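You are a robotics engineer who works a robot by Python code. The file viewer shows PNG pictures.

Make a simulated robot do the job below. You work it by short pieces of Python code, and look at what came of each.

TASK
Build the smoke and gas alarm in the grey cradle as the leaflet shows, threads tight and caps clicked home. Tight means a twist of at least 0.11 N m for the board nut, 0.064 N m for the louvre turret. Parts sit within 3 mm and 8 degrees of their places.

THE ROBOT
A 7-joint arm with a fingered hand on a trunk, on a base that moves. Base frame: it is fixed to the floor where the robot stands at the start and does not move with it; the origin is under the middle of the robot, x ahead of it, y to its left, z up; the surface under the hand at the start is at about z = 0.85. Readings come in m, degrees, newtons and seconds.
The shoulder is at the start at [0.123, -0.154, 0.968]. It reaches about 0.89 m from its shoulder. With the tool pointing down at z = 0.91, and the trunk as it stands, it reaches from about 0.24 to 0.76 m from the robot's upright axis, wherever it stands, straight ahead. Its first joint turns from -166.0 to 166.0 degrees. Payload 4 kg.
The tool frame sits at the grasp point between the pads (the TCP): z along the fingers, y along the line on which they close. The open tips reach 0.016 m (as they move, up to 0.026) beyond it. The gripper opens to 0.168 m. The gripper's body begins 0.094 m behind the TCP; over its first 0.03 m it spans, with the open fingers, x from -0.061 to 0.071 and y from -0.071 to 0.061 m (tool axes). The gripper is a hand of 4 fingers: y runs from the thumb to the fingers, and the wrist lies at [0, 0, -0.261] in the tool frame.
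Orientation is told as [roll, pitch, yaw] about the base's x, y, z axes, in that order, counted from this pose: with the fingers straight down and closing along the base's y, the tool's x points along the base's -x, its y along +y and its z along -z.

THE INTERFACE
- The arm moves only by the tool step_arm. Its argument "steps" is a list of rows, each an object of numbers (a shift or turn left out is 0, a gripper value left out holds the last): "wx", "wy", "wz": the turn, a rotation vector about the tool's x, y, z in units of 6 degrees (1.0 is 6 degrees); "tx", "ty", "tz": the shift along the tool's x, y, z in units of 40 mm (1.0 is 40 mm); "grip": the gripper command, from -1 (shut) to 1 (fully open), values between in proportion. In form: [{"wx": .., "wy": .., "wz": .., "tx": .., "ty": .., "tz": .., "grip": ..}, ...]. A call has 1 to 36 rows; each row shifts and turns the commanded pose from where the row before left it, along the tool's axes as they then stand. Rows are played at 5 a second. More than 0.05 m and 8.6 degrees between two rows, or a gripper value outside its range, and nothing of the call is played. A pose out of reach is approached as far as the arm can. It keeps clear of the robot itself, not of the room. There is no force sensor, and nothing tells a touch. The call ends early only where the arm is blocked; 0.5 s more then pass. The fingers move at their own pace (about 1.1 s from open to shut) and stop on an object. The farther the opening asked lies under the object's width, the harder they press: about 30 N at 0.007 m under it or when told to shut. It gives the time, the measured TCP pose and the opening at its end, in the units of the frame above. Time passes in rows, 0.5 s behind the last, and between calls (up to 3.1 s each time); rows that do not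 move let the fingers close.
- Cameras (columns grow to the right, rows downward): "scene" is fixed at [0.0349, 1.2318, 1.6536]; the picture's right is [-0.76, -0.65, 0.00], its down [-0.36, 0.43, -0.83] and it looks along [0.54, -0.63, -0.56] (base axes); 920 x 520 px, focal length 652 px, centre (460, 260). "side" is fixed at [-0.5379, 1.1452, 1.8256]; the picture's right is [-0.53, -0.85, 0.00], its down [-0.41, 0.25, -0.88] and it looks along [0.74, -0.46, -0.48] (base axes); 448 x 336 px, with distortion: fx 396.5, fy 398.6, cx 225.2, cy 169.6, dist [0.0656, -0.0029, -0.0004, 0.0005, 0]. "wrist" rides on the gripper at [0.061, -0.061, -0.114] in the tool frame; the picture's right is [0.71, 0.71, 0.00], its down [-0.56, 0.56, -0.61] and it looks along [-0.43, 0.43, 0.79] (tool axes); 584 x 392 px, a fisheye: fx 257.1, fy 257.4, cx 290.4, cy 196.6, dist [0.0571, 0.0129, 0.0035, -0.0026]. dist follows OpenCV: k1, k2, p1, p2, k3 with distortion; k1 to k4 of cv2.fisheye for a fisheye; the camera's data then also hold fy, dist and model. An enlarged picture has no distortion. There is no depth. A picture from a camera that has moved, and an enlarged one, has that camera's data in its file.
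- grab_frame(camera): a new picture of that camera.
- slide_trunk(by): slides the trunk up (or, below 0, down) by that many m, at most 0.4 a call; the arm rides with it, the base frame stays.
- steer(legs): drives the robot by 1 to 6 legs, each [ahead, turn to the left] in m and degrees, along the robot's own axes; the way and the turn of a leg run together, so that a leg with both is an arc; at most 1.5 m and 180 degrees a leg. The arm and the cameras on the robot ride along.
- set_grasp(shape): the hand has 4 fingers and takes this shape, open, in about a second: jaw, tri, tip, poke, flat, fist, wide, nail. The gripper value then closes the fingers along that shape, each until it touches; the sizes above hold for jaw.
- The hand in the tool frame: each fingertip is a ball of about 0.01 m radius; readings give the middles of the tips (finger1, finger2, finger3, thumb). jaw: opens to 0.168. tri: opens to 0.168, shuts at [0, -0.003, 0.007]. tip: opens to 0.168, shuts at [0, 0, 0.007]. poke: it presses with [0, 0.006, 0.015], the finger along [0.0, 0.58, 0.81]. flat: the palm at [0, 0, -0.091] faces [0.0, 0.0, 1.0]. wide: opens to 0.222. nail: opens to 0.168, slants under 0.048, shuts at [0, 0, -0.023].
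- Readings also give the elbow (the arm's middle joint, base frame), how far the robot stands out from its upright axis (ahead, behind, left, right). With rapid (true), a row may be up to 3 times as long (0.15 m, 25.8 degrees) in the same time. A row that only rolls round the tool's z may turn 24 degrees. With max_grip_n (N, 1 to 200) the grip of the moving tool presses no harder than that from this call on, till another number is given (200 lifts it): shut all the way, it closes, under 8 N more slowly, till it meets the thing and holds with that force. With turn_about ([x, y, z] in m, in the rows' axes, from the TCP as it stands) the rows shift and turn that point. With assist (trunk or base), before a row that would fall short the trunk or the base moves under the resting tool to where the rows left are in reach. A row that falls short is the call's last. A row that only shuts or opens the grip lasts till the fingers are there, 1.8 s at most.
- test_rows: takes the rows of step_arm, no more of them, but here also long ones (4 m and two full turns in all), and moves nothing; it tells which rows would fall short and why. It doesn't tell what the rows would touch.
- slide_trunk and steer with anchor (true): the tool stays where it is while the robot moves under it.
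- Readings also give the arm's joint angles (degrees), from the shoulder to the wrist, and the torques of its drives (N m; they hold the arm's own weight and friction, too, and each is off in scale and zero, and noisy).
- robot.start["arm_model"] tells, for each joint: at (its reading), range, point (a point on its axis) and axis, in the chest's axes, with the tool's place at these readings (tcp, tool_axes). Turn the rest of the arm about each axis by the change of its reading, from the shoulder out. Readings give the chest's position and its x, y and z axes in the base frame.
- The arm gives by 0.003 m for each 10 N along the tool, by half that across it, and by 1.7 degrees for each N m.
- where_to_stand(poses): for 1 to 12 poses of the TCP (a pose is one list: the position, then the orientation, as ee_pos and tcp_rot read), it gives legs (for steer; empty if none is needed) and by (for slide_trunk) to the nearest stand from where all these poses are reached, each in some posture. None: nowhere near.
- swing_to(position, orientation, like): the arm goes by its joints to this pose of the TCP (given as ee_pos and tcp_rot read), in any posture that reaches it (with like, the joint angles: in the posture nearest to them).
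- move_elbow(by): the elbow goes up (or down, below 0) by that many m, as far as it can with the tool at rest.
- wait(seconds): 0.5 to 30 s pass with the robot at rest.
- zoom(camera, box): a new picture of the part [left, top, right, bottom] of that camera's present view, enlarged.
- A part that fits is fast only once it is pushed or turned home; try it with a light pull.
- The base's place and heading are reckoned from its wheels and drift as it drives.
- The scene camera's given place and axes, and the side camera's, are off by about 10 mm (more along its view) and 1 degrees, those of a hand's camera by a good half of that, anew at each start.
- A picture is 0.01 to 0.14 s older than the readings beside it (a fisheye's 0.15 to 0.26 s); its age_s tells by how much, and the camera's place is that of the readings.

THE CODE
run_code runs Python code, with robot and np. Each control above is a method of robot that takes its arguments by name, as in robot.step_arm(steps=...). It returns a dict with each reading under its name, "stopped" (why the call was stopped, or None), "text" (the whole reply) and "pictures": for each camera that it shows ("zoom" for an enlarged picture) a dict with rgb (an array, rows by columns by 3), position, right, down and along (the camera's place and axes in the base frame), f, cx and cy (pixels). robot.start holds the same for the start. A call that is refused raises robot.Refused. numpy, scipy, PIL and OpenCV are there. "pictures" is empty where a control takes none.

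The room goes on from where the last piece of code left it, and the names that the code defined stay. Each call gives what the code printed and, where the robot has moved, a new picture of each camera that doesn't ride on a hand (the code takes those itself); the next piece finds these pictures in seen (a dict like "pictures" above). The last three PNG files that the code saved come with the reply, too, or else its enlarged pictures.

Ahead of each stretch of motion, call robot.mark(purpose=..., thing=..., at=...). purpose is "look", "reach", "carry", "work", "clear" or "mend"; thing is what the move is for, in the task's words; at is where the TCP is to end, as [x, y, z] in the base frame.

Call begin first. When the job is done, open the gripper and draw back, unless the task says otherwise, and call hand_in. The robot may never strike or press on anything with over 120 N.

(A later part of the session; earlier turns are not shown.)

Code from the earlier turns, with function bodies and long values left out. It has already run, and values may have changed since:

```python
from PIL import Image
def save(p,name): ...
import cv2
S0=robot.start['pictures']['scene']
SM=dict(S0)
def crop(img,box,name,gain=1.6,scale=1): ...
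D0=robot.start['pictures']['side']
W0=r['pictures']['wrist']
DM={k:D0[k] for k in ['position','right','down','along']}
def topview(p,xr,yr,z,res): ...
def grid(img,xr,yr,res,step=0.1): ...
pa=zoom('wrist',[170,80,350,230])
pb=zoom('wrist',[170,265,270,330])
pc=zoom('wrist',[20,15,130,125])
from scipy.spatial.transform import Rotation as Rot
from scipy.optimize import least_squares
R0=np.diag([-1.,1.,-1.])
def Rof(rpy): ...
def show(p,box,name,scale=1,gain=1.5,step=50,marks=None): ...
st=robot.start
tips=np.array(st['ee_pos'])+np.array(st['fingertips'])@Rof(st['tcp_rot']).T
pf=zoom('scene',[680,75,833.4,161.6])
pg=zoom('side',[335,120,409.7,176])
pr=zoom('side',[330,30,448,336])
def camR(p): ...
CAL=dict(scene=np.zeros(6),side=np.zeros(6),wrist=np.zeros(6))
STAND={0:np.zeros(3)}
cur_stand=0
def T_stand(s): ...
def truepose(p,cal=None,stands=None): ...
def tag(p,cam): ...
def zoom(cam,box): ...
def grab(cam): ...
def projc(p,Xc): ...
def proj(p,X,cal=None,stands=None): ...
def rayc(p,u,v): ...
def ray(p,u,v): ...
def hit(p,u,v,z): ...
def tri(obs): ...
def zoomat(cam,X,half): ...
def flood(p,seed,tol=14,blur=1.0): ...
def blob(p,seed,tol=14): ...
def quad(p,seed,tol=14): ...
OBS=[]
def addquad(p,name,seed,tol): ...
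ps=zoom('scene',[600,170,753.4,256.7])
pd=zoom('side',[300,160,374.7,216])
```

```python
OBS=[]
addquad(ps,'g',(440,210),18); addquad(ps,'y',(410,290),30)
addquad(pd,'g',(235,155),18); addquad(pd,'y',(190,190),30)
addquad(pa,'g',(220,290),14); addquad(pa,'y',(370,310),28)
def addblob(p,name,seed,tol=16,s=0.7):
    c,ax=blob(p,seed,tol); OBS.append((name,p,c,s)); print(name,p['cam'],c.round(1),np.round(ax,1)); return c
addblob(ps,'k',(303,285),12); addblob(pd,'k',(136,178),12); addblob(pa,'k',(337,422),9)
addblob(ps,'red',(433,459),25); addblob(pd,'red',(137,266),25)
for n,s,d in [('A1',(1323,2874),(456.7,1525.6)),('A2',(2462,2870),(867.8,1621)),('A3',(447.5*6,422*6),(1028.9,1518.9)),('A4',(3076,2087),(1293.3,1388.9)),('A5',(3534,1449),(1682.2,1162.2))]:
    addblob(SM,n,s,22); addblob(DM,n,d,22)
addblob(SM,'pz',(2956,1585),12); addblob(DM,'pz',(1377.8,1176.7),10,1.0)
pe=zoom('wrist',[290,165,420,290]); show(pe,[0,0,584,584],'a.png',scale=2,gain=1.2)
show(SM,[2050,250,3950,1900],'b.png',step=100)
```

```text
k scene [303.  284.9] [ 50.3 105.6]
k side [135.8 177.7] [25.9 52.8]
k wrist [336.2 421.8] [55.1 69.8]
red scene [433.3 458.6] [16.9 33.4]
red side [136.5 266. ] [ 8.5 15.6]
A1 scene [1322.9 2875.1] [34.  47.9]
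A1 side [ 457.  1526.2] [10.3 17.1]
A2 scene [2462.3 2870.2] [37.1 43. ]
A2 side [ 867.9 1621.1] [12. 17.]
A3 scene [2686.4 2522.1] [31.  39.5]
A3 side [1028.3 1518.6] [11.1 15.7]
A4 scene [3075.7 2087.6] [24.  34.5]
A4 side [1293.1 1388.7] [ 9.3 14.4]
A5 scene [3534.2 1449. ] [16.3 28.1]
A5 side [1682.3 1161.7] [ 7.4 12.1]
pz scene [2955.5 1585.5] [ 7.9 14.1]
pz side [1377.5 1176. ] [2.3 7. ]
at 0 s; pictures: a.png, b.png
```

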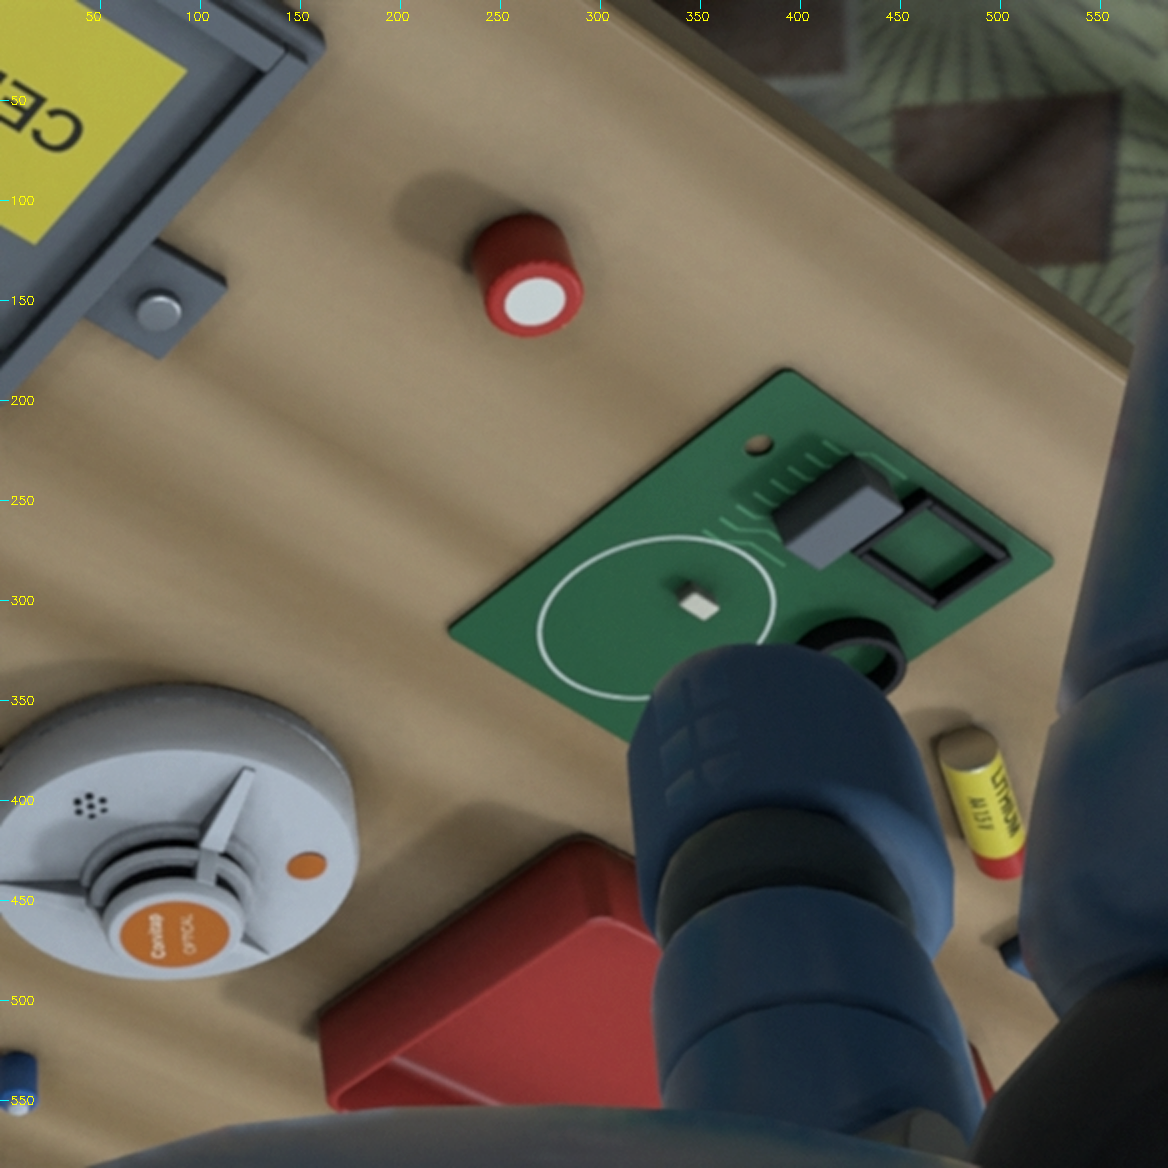

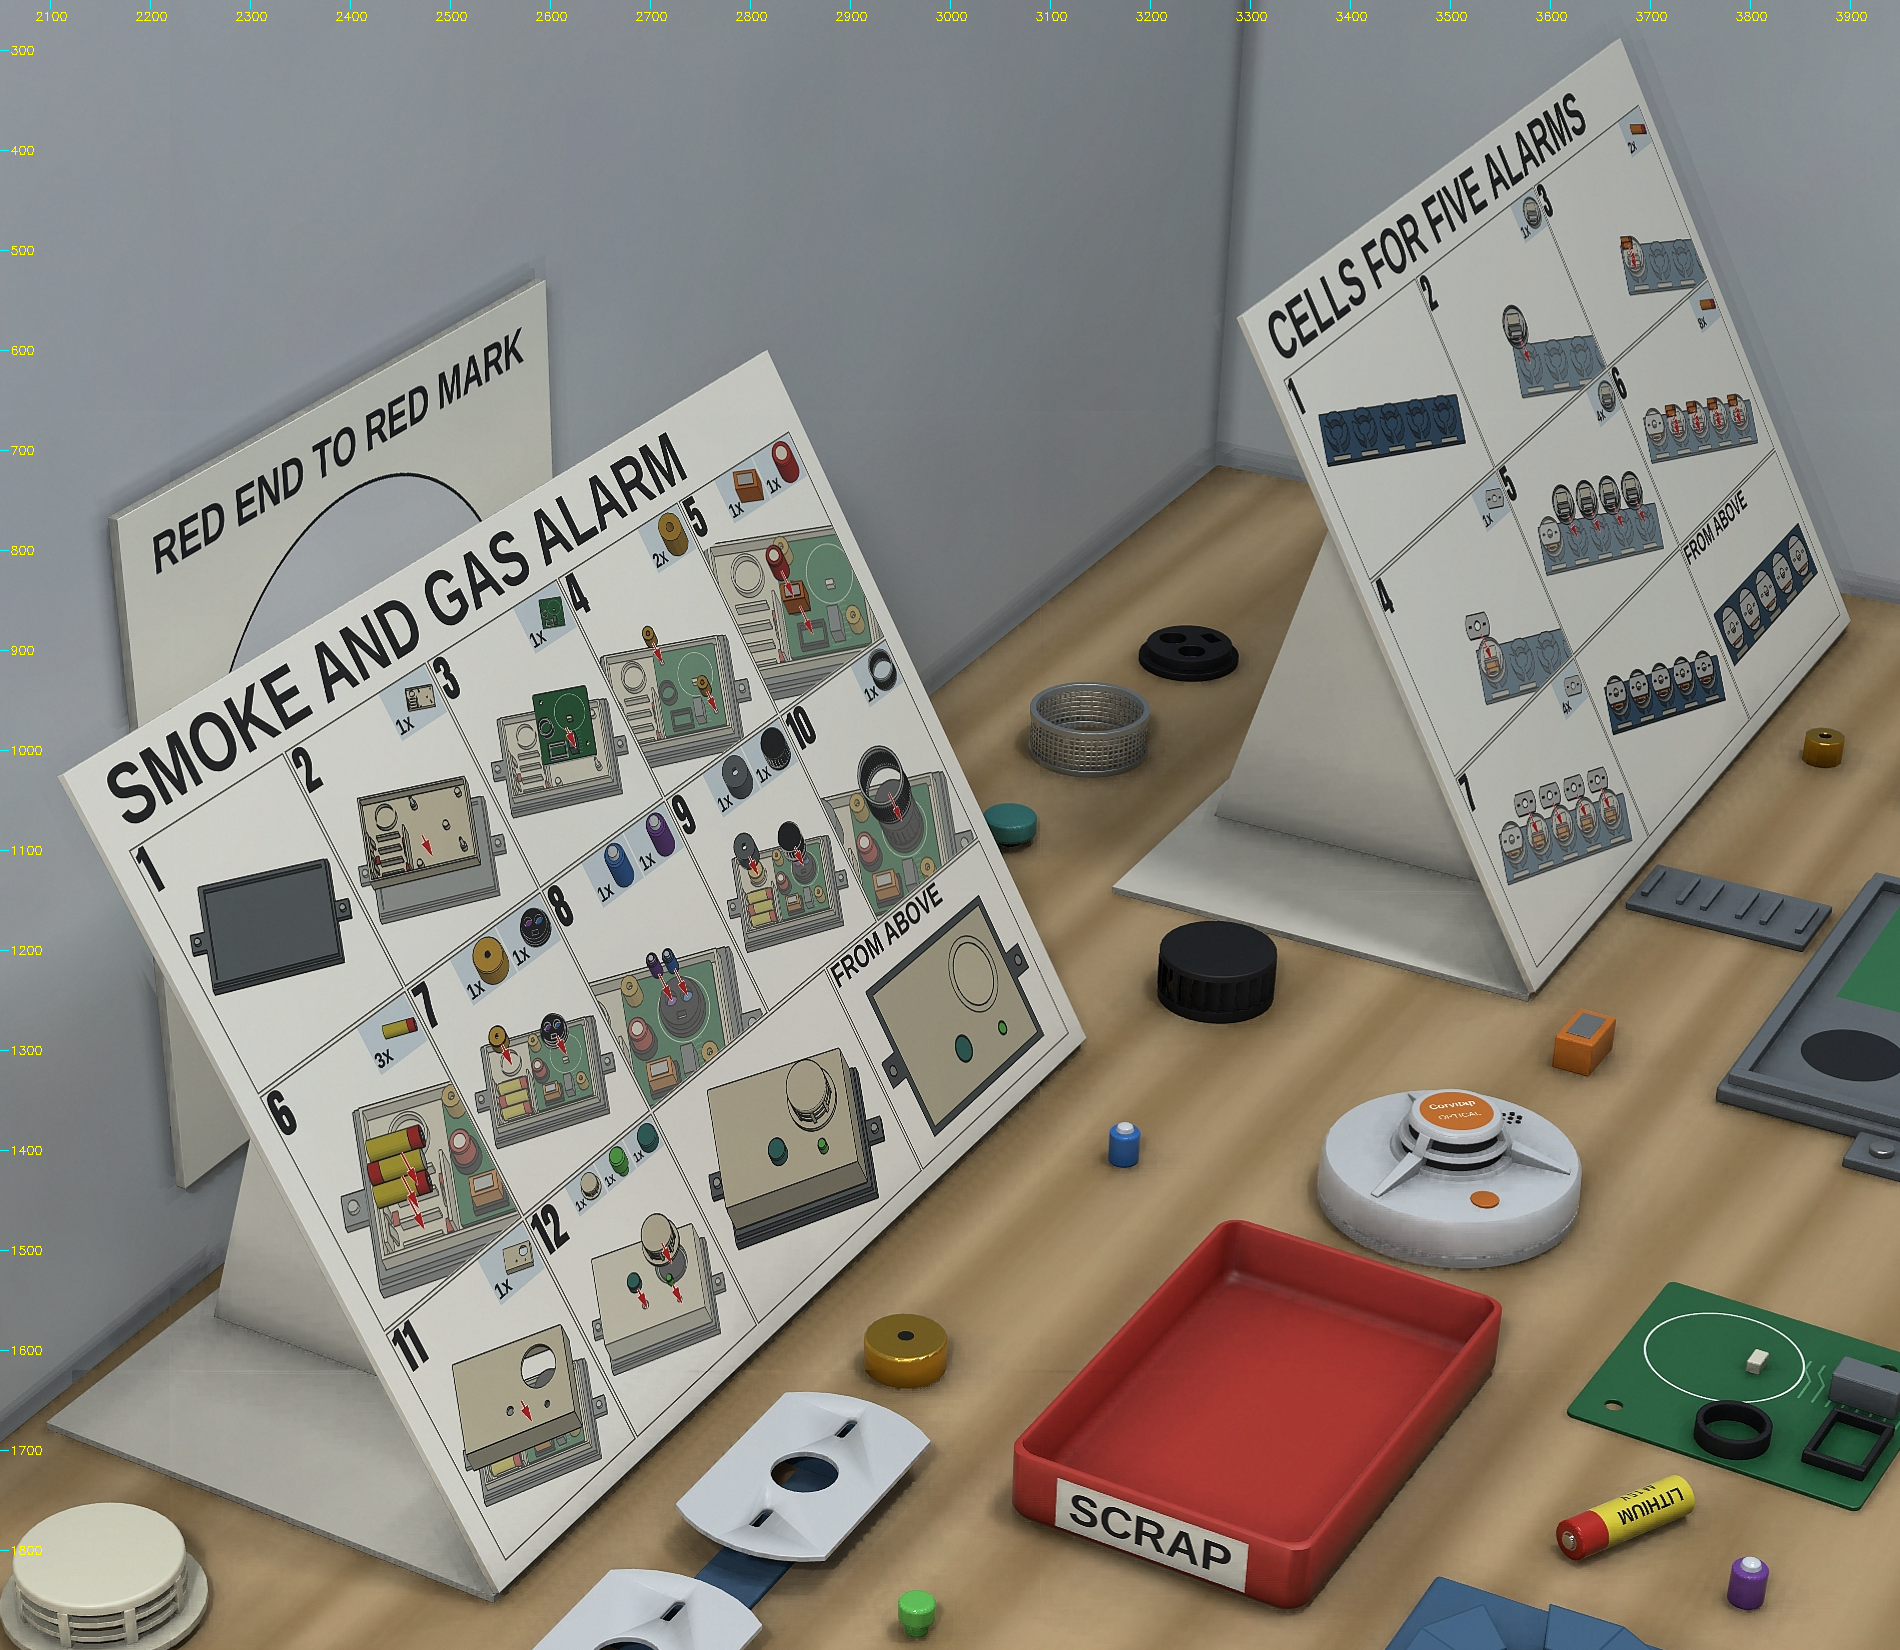

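```python
addblob(pe,'red',(267,150),25); addblob(pe,'A5',(153,432),20)
for n,s,d in [('L1TL',(65,774),(718,231)),('L1TR',(767,351),(1108,103)),('L1BR',(1085,1037),(1214,415)),('L1BL',(500,1593),(847,584)),('L2TL',(1242,316),(1319,112)),('L2TR',(1620,39),(1597,9)),('L2BR',(1850,622),(1687,290)),('L2BL',(1535,992),(1425,426))]:
    OBS.append((n,SM,np.array(s)+[2050,250],2.)); OBS.append((n,DM,np.array(d)/0.9+[200,600],1.5))
OBS.append(('L2BL',pa,np.array([489,1106])/2,2.)); OBS.append(('L1BR',pb,np.array([1040,435])/2,2.))
KNOWN=[] # (X odom, stand, view, uv, sigma)
for X,uv in zip(tips,[(712,420),(338,436),(186,286),(530,272)]): KNOWN.append((X,0,pf,np.array(uv),3.))
for X,uv in zip(tips,[(341,254),(134,234),(124,153)]): KNOWN.append((X,0,pg,np.array(uv),2.))
LEVEL=[['gFL','gFR','gNL','gNR','yFL','yFR','yNL','yNR','k'],['A1','A2','A3','A4','A5'],['L1TL','L1TR'],['L2TL','L2TR'],['L1BL','L1BR','L2BL','L2BR']]
LM={}
POSEN={} # per wrist pose noise
def pkey(p): return (p['stand'],)+tuple(np.round(p['position'],4))
def ba(verbose=True):
    global CAL,STAND,LM,COV
    names=sorted({o[0] for o in OBS if sum(1 for q in OBS if q[0]==o[0])>1})
    obs=[o for o in OBS if o[0] in names]
    for n in names:
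        if n not in LM: LM[n]=tri([(o[1],o[2]) for o in obs if o[0]==n])[0]
    sk=[s for s in STAND if s!=0]
    pk=sorted({pkey(o[1]) for o in obs if o[1]['cam']=='wrist'})
    x0=np.concatenate([CAL['scene'],CAL['side'],CAL['wrist']]+[STAND[s] for s in sk]+[np.zeros(6*len(pk))]+[LM[n] for n in names])
    def un(x):
        cal=dict(scene=x[:6],side=x[6:12],wrist=x[12:18]); S={0:np.zeros(3)}
        for i,s in enumerate(sk): S[s]=x[18+3*i:21+3*i]
        j=18+3*len(sk); pn={k:x[j+6*i:j+6*i+6] for i,k in enumerate(pk)}; j+=6*len(pk)
        return cal,S,pn,{n:x[j+3*i:j+3*i+3] for i,n in enumerate(names)}
    views={}
    for o in obs: views.setdefault(id(o[1]),[]).append(o)
    obs=[o for v in views.values() for o in v]
    def res(x):
        cal,S,pn,lm=un(x); r=[]
        for v in views.values():
            p=v[0][1]; c=cal
            if p['cam']=='wrist': c=dict(wrist=cal['wrist']+pn[pkey(p)])
            r.append(((proj(p,np.array([lm[o[0]] for o in v]),c,S)-np.array([o[2] for o in v]))/np.array([[o[3]] for o in v])).ravel())
        for X,s,p,uv,sg in KNOWN:
            Rs,ts=T_stand(S[s]); r.append((proj(p,Rs@X+ts,cal,S)-uv)/sg)
        for g in LEVEL:
            z=np.array([lm[n][2] for n in g if n in lm]); r.append((z-z.mean())/0.0002)
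        d=np.radians
        r+= [cal['scene']/[.008,.008,.015,d(.7),d(.7),d(.7)],cal['side']/[.008,.008,.015,d(.7),d(.7),d(.7)],cal['wrist']/[.004,.004,.006,d(.5),d(.5),d(.5)]]
        for s in sk: r.append(S[s]/[.1,.1,.1])
        for k in pk: r.append(pn[k]/[PSIG,PSIG,PSIG,d(RSIG),d(RSIG),d(RSIG)])
        return np.concatenate(r)
    sol=least_squares(res,x0,loss='soft_l1',f_scale=2,x_scale=1e-3)
    CAL,STAND,pn,lm=un(sol.x); LM.update(lm); POSEN.update(pn)
    COV=np.sqrt(np.diag(np.linalg.inv(sol.jac.T@sol.jac)))
    if verbose:
        for i,k in enumerate(CAL): print(k,(CAL[k][:3]*1000).round(1),np.degrees(CAL[k][3:]).round(2),'+-',(COV[6*i:6*i+3]*1000).round(1),np.degrees(COV[6*i+3:6*i+6]).round(2))
        for s in sk[-3:]: print('stand',s,(STAND[s][:2]*1000).round(1),np.degrees(STAND[s][2]).round(2))
        r=sol.fun; print('rms',np.sqrt(np.mean(r[:2*len(obs)]**2)).round(2),'bad',[(o[0],o[1]['cam'],r[2*i:2*i+2].round(1)) for i,o in enumerate(obs) if np.abs(r[2*i:2*i+2]).max()>2.5])
        print('known',r[2*len(obs):2*len(obs)+2*len(KNOWN)].round(1))
        print('pose noise',[np.r_[v[:3]*1000,np.degrees(v[3:])].round(2).tolist() for v in list(pn.values())[-8:]])
PSIG=0.0003; RSIG=0.05
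ba()
for n in LM: print(n,LM[n].round(4))
xr=(0.25,1.15);yr=(-0.65,1.2)
Image.fromarray(grid(topview(SM,xr,yr,0.85,0.001),xr,yr,0.001)).save('t1.png')
Image.fromarray(grid(topview(DM,xr,yr,0.85,0.001),xr,yr,0.001)).save('t2.png')
```

```text
red wrist [267.  150.4] [22.3 29.5]
A5 wrist [152.9 432.7] [11.3 17.8]
scene [ 9.2 -1.8  3.6] [-0.37 -0.44  0.42] +- [4.7 3.6 6.8] [0.13 0.16 0.16]
side [ 0.1 -0.9 10.3] [0.19 0.4  0.28] +- [5.4 3.8 7.9] [0.14 0.18 0.15]
wrist [-0.4  6.2  5.2] [ 0.26 -0.41  0.06] +- [2.7 2.2 1.6] [0.26 0.33 0.19]
rms 0.3 bad []
known [-0.6 -0.2  0.5 -0.2  0.6 -0.2 -0.1  0.3 -0.9 -0.1  0.5  0.1 -0.3  0.2]
pose noise [[-0.0, 0.03, 0.01, 0.0, -0.0, 0.0]]
A1 [0.681  0.9998 0.8737]
A2 [0.4743 0.8242 0.8737]
A3 [0.5047 0.7093 0.8737]
A4 [0.5271 0.5103 0.8737]
A5 [0.6058 0.1235 0.8737]
L1BL [0.7404 0.5092 0.8573]
L1BR [0.8037 0.0986 0.8574]
L1TL [0.8883 0.5312 1.1147]
L1TR [0.9502 0.1205 1.1147]
L2BL [ 0.6843 -0.0482  0.8573]
L2BR [ 0.7517 -0.4562  0.8574]
L2TL [ 0.8327 -0.026   1.1137]
L2TR [ 0.9003 -0.4362  1.1137]
gFL [ 0.5866 -0.117   0.8599]
gFR [ 0.602  -0.206   0.8601]
gNL [ 0.4869 -0.1345  0.8599]
gNR [ 0.5022 -0.2225  0.86  ]
k [ 0.5591 -0.0794  0.86  ]
pz [0.7226 0.3182 0.8649]
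red [0.4584 0.0203 0.8699]
yFL [ 0.5244 -0.0564  0.8601]
yFR [ 0.5348 -0.1157  0.86  ]
yNL [ 0.4752 -0.0649  0.8601]
yNR [ 0.4856 -0.1243  0.86  ]
at 0 s; pictures: t1.png, t2.png
```

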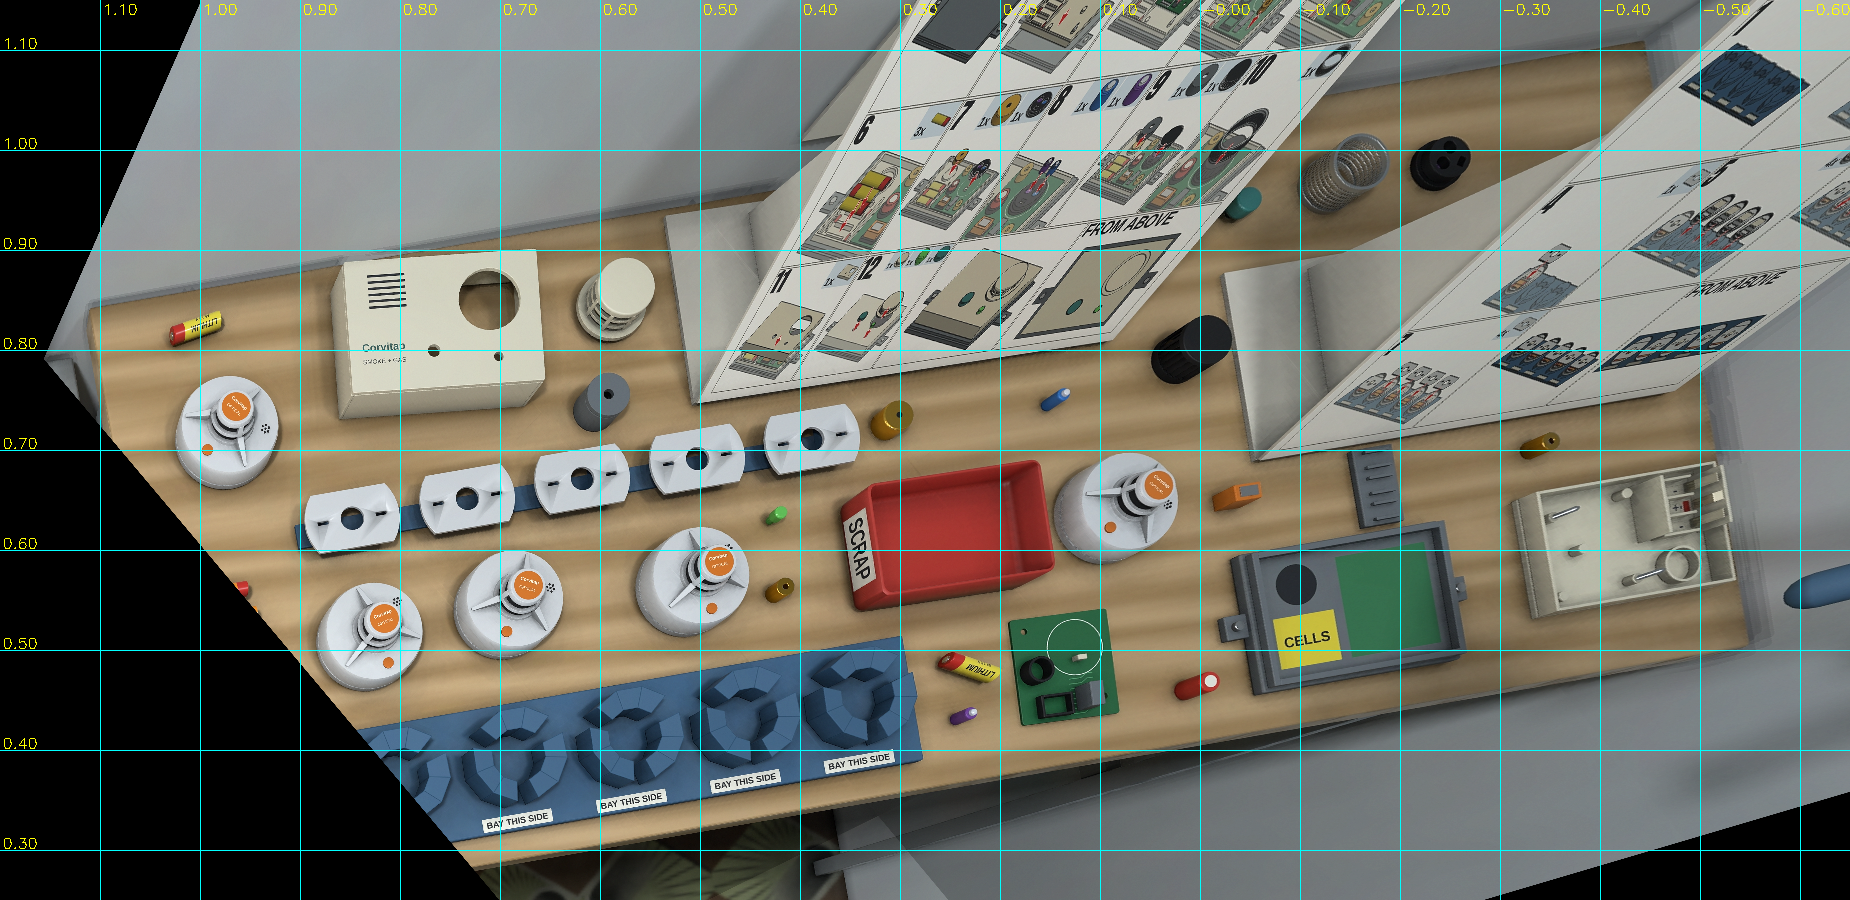

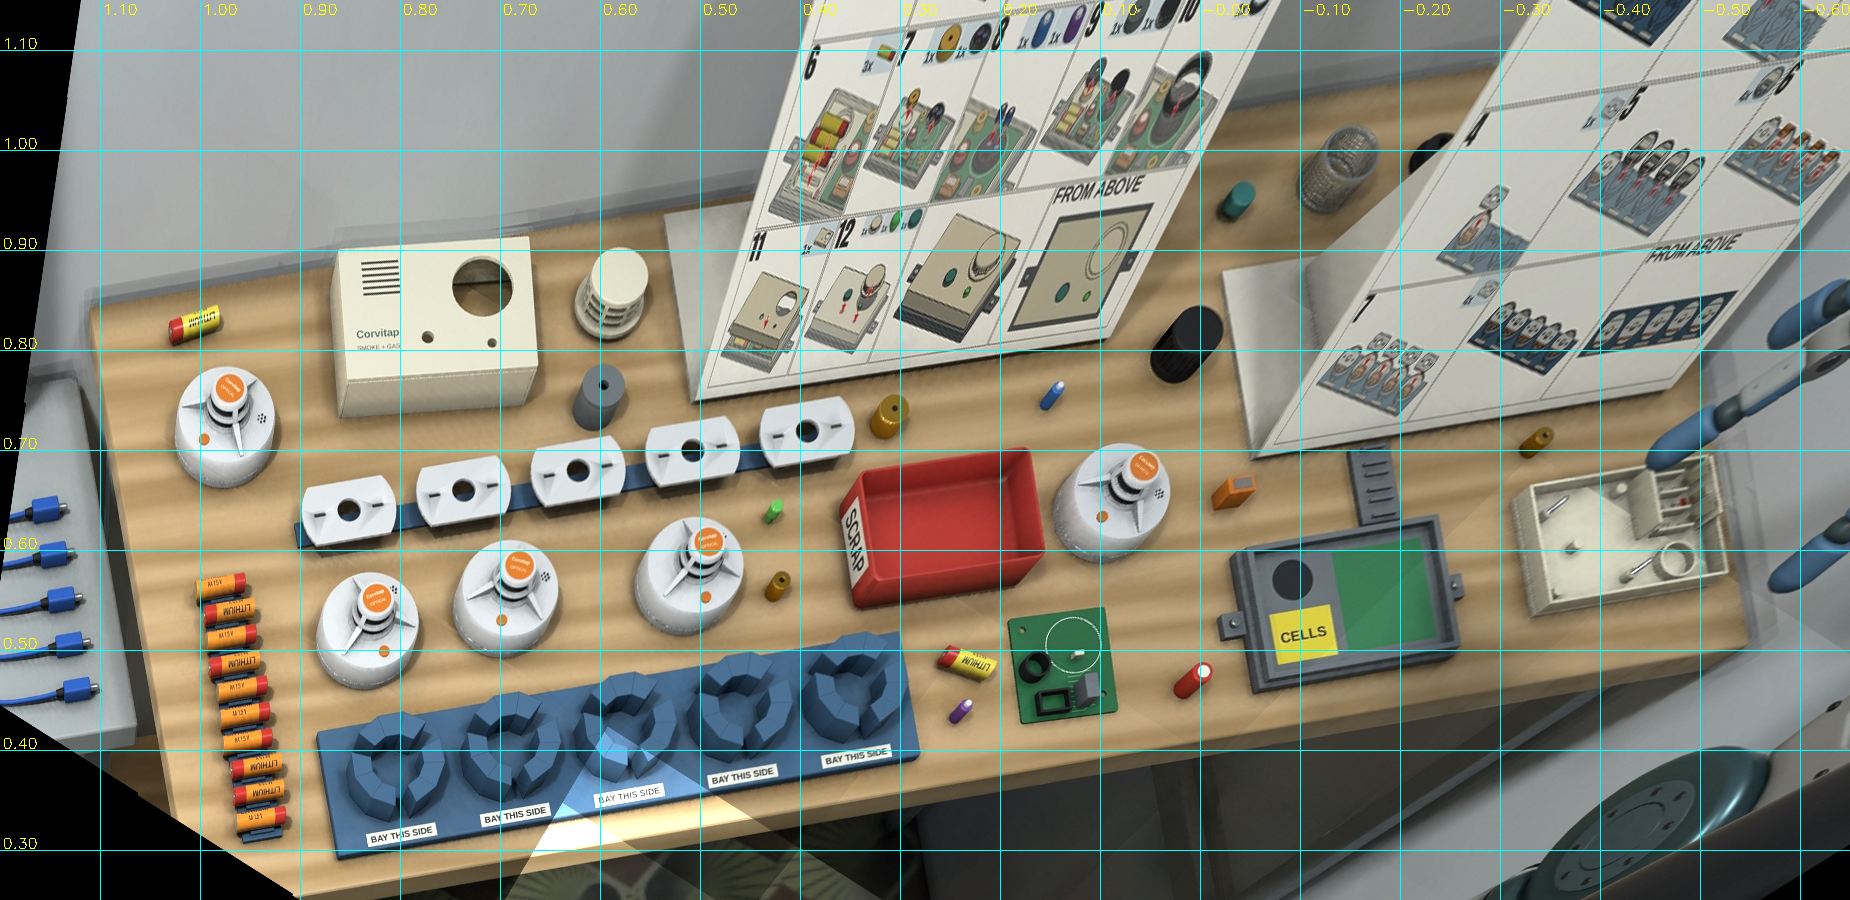

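```python
pA=zoom('scene',[620,200,920,520]); pB=zoom('side',[300,170,448,336]); pC=zoom('wrist',[300,0,584,200])
show(pA,[0,0,920,520],'a.png',scale=2,gain=1.6); show(pB,[0,0,448,336],'b.png',scale=3); show(W0,[280,0,584,240],'c.png',scale=4,step=20)
print(robot.where_to_stand(poses=[[0.98,-0.235,0.865,0,0,0]])['text'])
print(robot.where_to_stand(poses=[[0.98,-0.235,0.865,0,0,0],[0.54,-0.14,0.88,0,0,0]])['text'])
print(robot.where_to_stand(poses=[[0.82,1.0,0.865,0,0,0]])['text'])
```

```text
legs: [[0.0, -9.5], [0.4562, 0.0], [0.0, 24.5]]
by: -0.1
legs: [[0.375, 0.0], [0.0, 15.0]]
by: -0.1
legs: [[0.0, 71.6], [0.7115, 0.0], [0.0, -11.6]]
by: -0.1
at 0 s; pictures: scene, side, a.png, b.png, c.png
```

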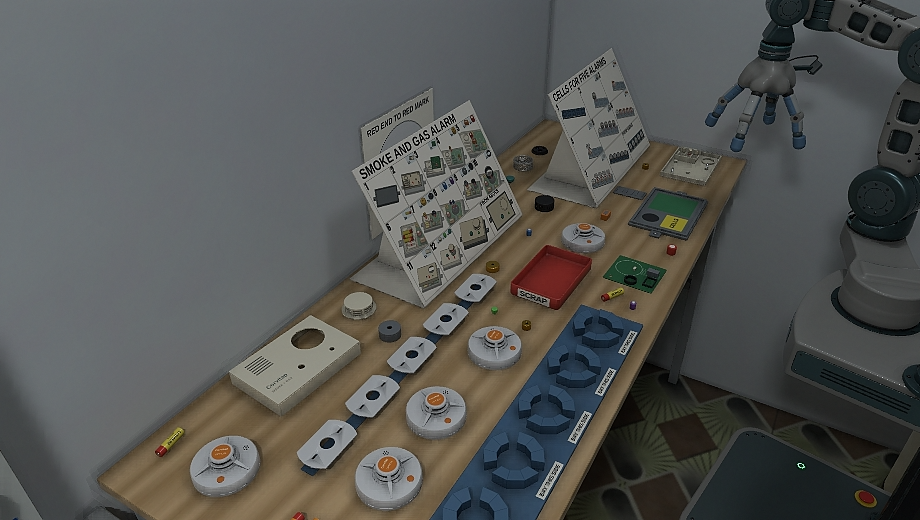

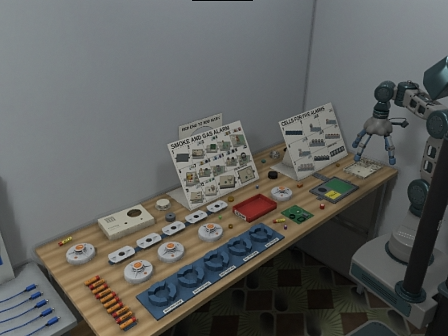

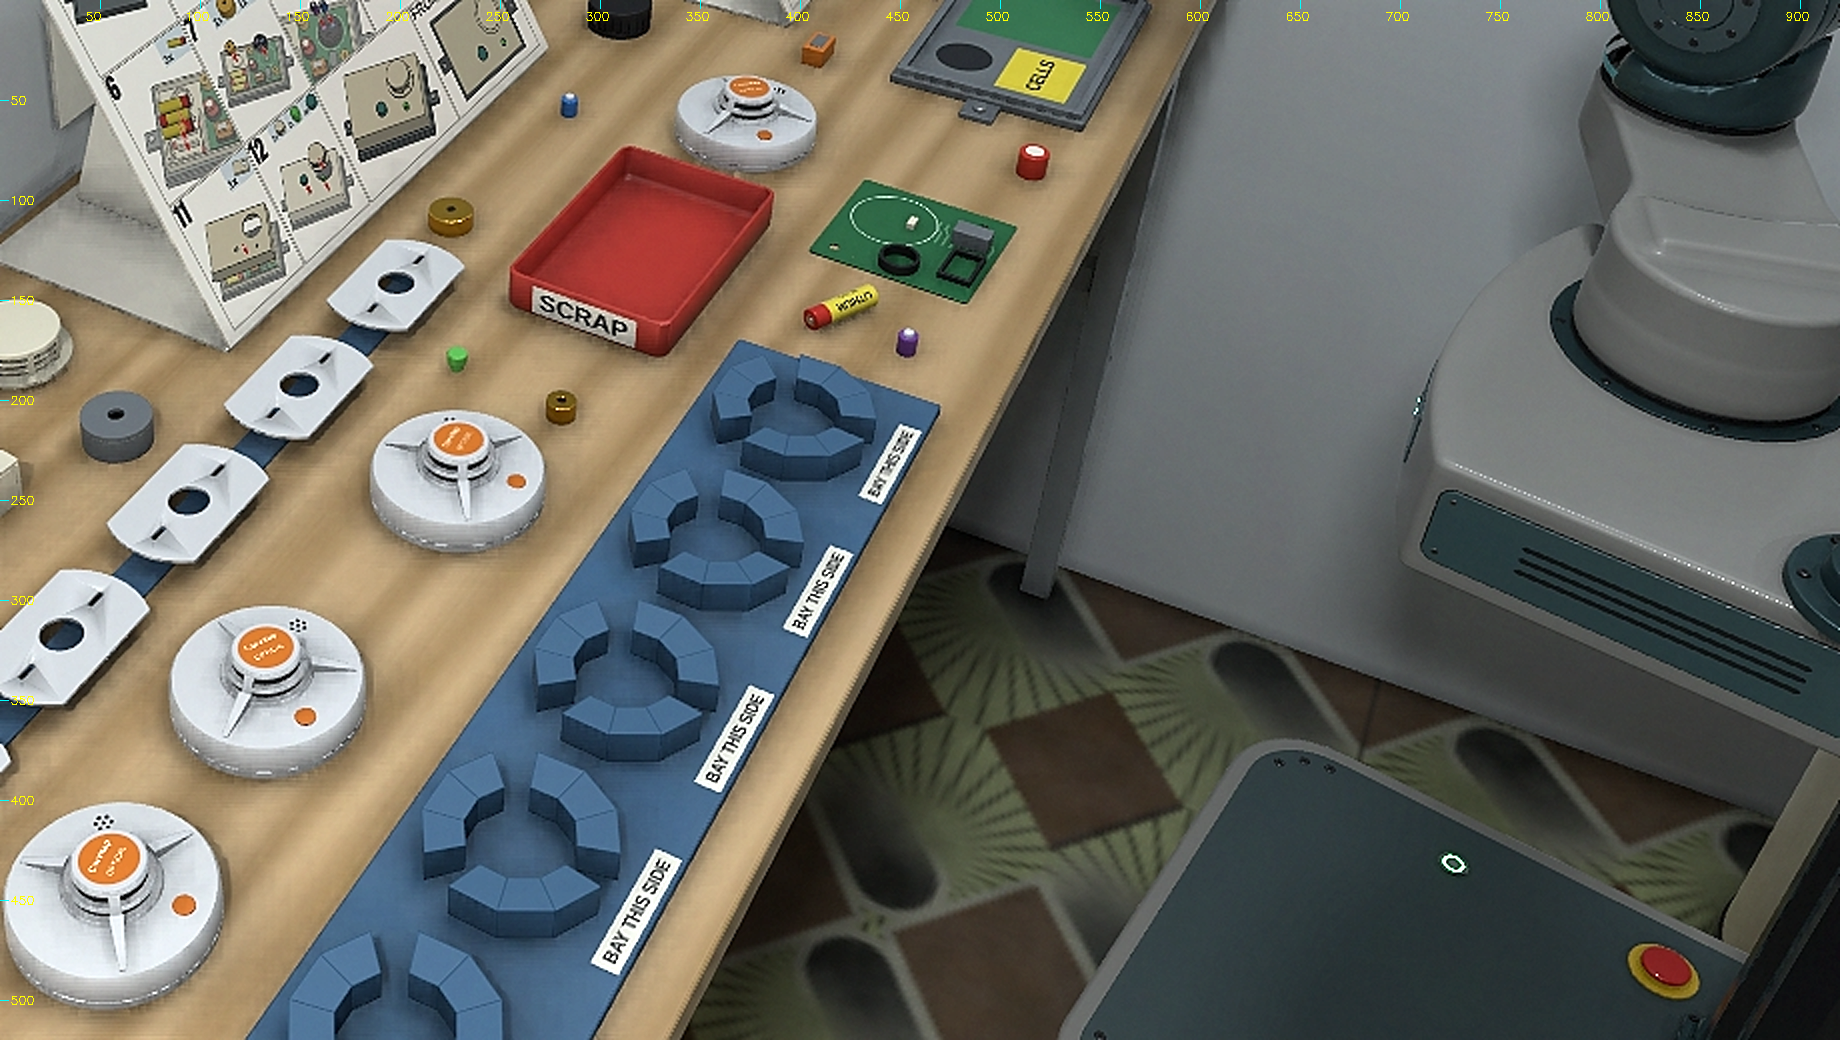

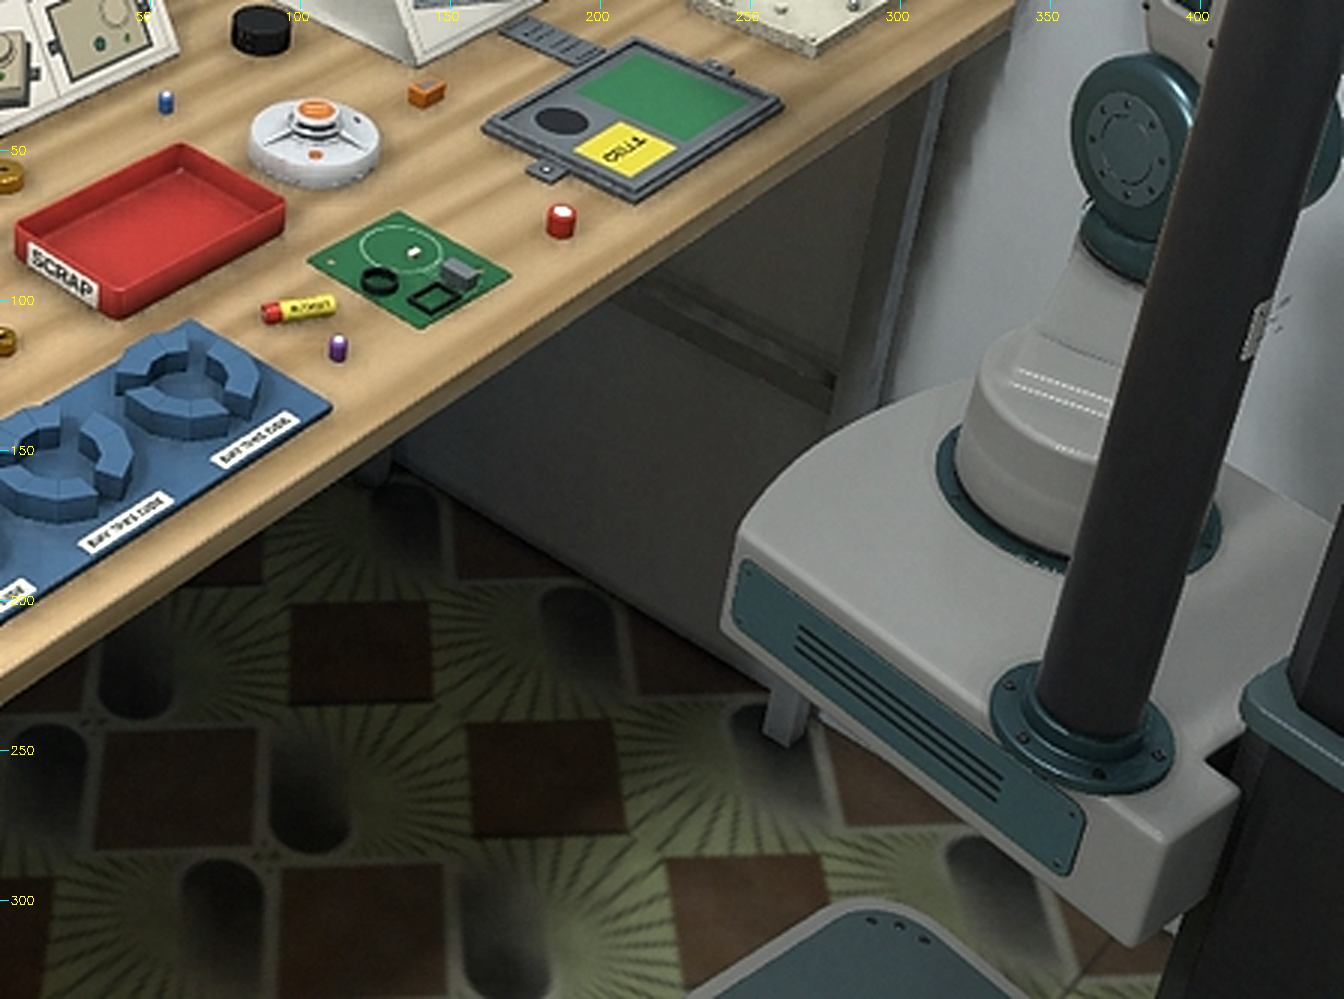

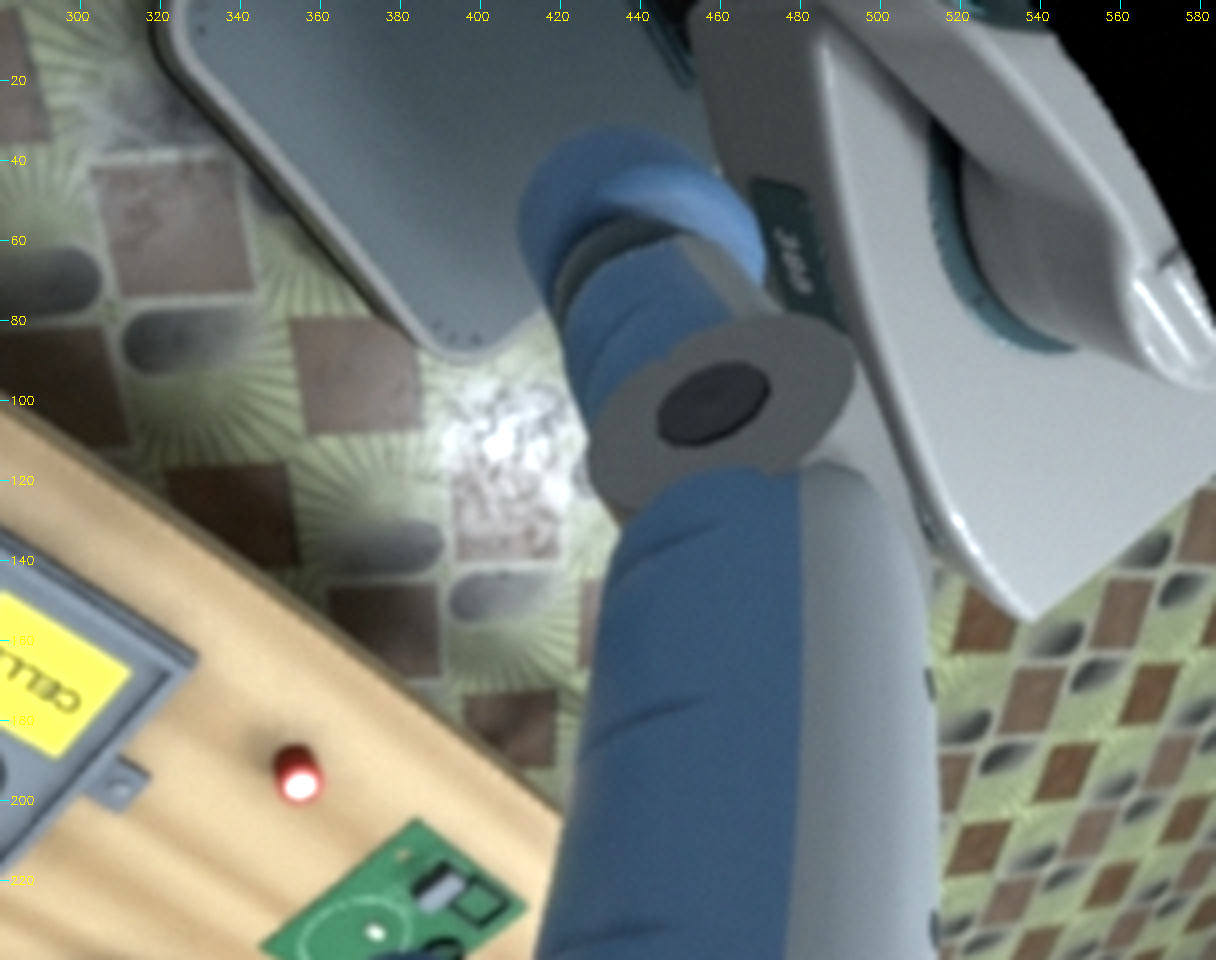

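```python
TH=np.radians(9.8)
def Rz(a): c,s=np.cos(a),np.sin(a); return np.array([[c,-s,0],[s,c,0],[0,0,1.]])
def uv_(X): return Rz(-TH)@np.asarray(X,float)
def xy_(U): return Rz(TH)@np.asarray(U,float)
print('plat top corner',tri([(pA,np.array([1435,462])/2),(pB,np.array([738,532])/3),(W0,(280+1030/4,612/4))]))
print('screw top',tri([(pA,np.array([1452,502])/2),(pB,np.array([749,571])/3)]))
print('screw low',tri([(pA,np.array([1435,550])/2),(pB,np.array([738,611])/3)]))
print('plat bottom corner',tri([(pA,np.array([1402,560])/2),(pB,np.array([722,625])/3)]))
print('base screw',tri([(pA,np.array([1279,762])/2),(pB,np.array([873,920])/3),(W0,(280+205/4,30/4))]))
print('leg foot',tri([(pA,np.array([1046,600])/2),(pB,np.array([789,748])/3)]))
zp=tri([(pA,np.array([1435,462])/2),(pB,np.array([738,532])/3),(W0,(280+1030/4,612/4))])[0][2]
for u in [(822,40),(825,150),(850,300),(900,430),(960,530),(1030,612)]: print('front',hit(W0,280+u[0]/4,u[1]/4,zp).round(3))
for u in [(1435,462),(1435,390),(1460,330),(1500,280),(1560,235)]: print('front s',hit(pA,u[0]/2,u[1]/2,zp).round(3))
for u in [(1550,320),(1600,385),(1700,432),(1790,440)]: print('ring',hit(pA,u[0]/2,u[1]/2,zp).round(3))
print('rear',hit(pB,1163/3,852/3,zp).round(3),'mast',hit(pB,1085/3,725/3,zp+0.01).round(3))
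for n,u in dict(FR=(1537+2940,241+720),BR=(1217+2050,465+250),BL=(97*6,479*6)).items(): print(n,uv_(hit(SM,*u,0.851)).round(3))
print('edge',uv_(hit(pA,668/2,1035/2,0.851)).round(3))
for n in ['L1BL','L1BR','L1TL','L1TR','L2BL','L2BR','L2TL','L2TR']: print(n,uv_(LM[n]).round(3))
AM=robot.start['arm_model']
def fk(q,chest=np.array([0,0,1.0462]),head=0.,full=False):
    R=np.eye(3);t=np.zeros(3); pts=[];axs=[]
    for i in range(7):
        a=R@np.array(AM['axis'][i]); P=R@np.array(AM['point'][i])+t; pts.append(P);axs.append(a)
        Ri=Rot.from_rotvec(a/np.linalg.norm(a)*np.radians(q[i]-AM['at'][i])).as_matrix()
        R=Ri@R; t=Ri@(t-P)+P
    H=Rz(np.radians(head)); X=H@(R@np.array(AM['tcp'])+t)+chest; Rt=H@R@np.array(AM['tool_axes']).T
    if full: return X,Rt,np.array(pts)@H.T+chest,np.array(axs)@H.T
    return X,Rt
print(fk(st['joint angles']))
```

```text
plat top corner (array([0.1452986 , 0.18424941, 0.88045976]), [np.float64(4.63), np.float64(3.66), np.float64(0.73)])
screw top (array([0.1351241 , 0.18780917, 0.8613846 ]), [np.float64(0.28), np.float64(0.28)])
screw low (array([0.13451665, 0.1917532 , 0.83130279]), [np.float64(1.9), np.float64(1.9)])
plat bottom corner (array([0.14843012, 0.18428015, 0.80762131]), [np.float64(0.49), np.float64(0.49)])
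base screw (array([ 0.22217866, -0.17938204,  0.25936136]), [np.float64(0.64), np.float64(2.51), np.float64(0.17)])
leg foot (array([ 0.53268793, -0.50284809, -0.00207017]), [np.float64(0.27), np.float64(0.27)])
front [ 0.149 -0.095  0.88 ]
front [ 0.166 -0.064  0.88 ]
front [ 0.181 -0.012  0.88 ]
front [0.181 0.049 0.88 ]
front [0.169 0.112 0.88 ]
front [0.145 0.184 0.88 ]
front s [0.15  0.186 0.88 ]
front s [0.169 0.124 0.88 ]
front s [0.176 0.058 0.88 ]
front s [ 0.173 -0.008  0.88 ]
front s [ 0.159 -0.081  0.88 ]
ring [0.139 0.014 0.88 ]
ring [0.1  0.06 0.88]
ring [0.047 0.068 0.88 ]
ring [0.008 0.044 0.88 ]
rear [-0.127  0.19   0.88 ] mast [-0.058  0.16   0.89 ]
FR [ 0.405 -0.626  0.851]
BR [ 1.017 -0.623  0.851]
BL [1.017 0.951 0.851]
edge [0.403 0.669 0.851]
L1BL [0.816 0.376 0.857]
L1BR [ 0.809 -0.04   0.857]
L1TL [0.966 0.372 1.115]
L1TR [ 0.957 -0.043  1.115]
L2BL [ 0.666 -0.164  0.857]
L2BR [ 0.663 -0.578  0.857]
L2TL [ 0.816 -0.167  1.114]
L2TR [ 0.813 -0.583  1.114]
(array([ 0.40614249, -0.17896096,  1.08634242]), array([[-9.99998354e-01, -9.98523821e-05,  1.82521256e-03],
       [-1.00702176e-04,  1.00000010e+00, -5.42217399e-04],
       [-1.82522778e-03, -5.42380543e-04, -9.99998452e-01]]))
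at 0 s; pictures: none, as the robot has not moved
```

```python
ph=zoom('scene',[615,115,768.4,201.7]); pi_=zoom('side',[335,150,409.7,206]); pj=zoom('wrist',[35,20,120,120])
show(ph,[250,130,720,460],'a.png',scale=4,step=20); show(pi_,[20,20,330,220],'b.png',scale=5,step=20); show(pj,[0,0,584,584],'c.png',scale=2,gain=1.1)
```

```text
at 0 s; pictures: a.png, b.png, c.png
```

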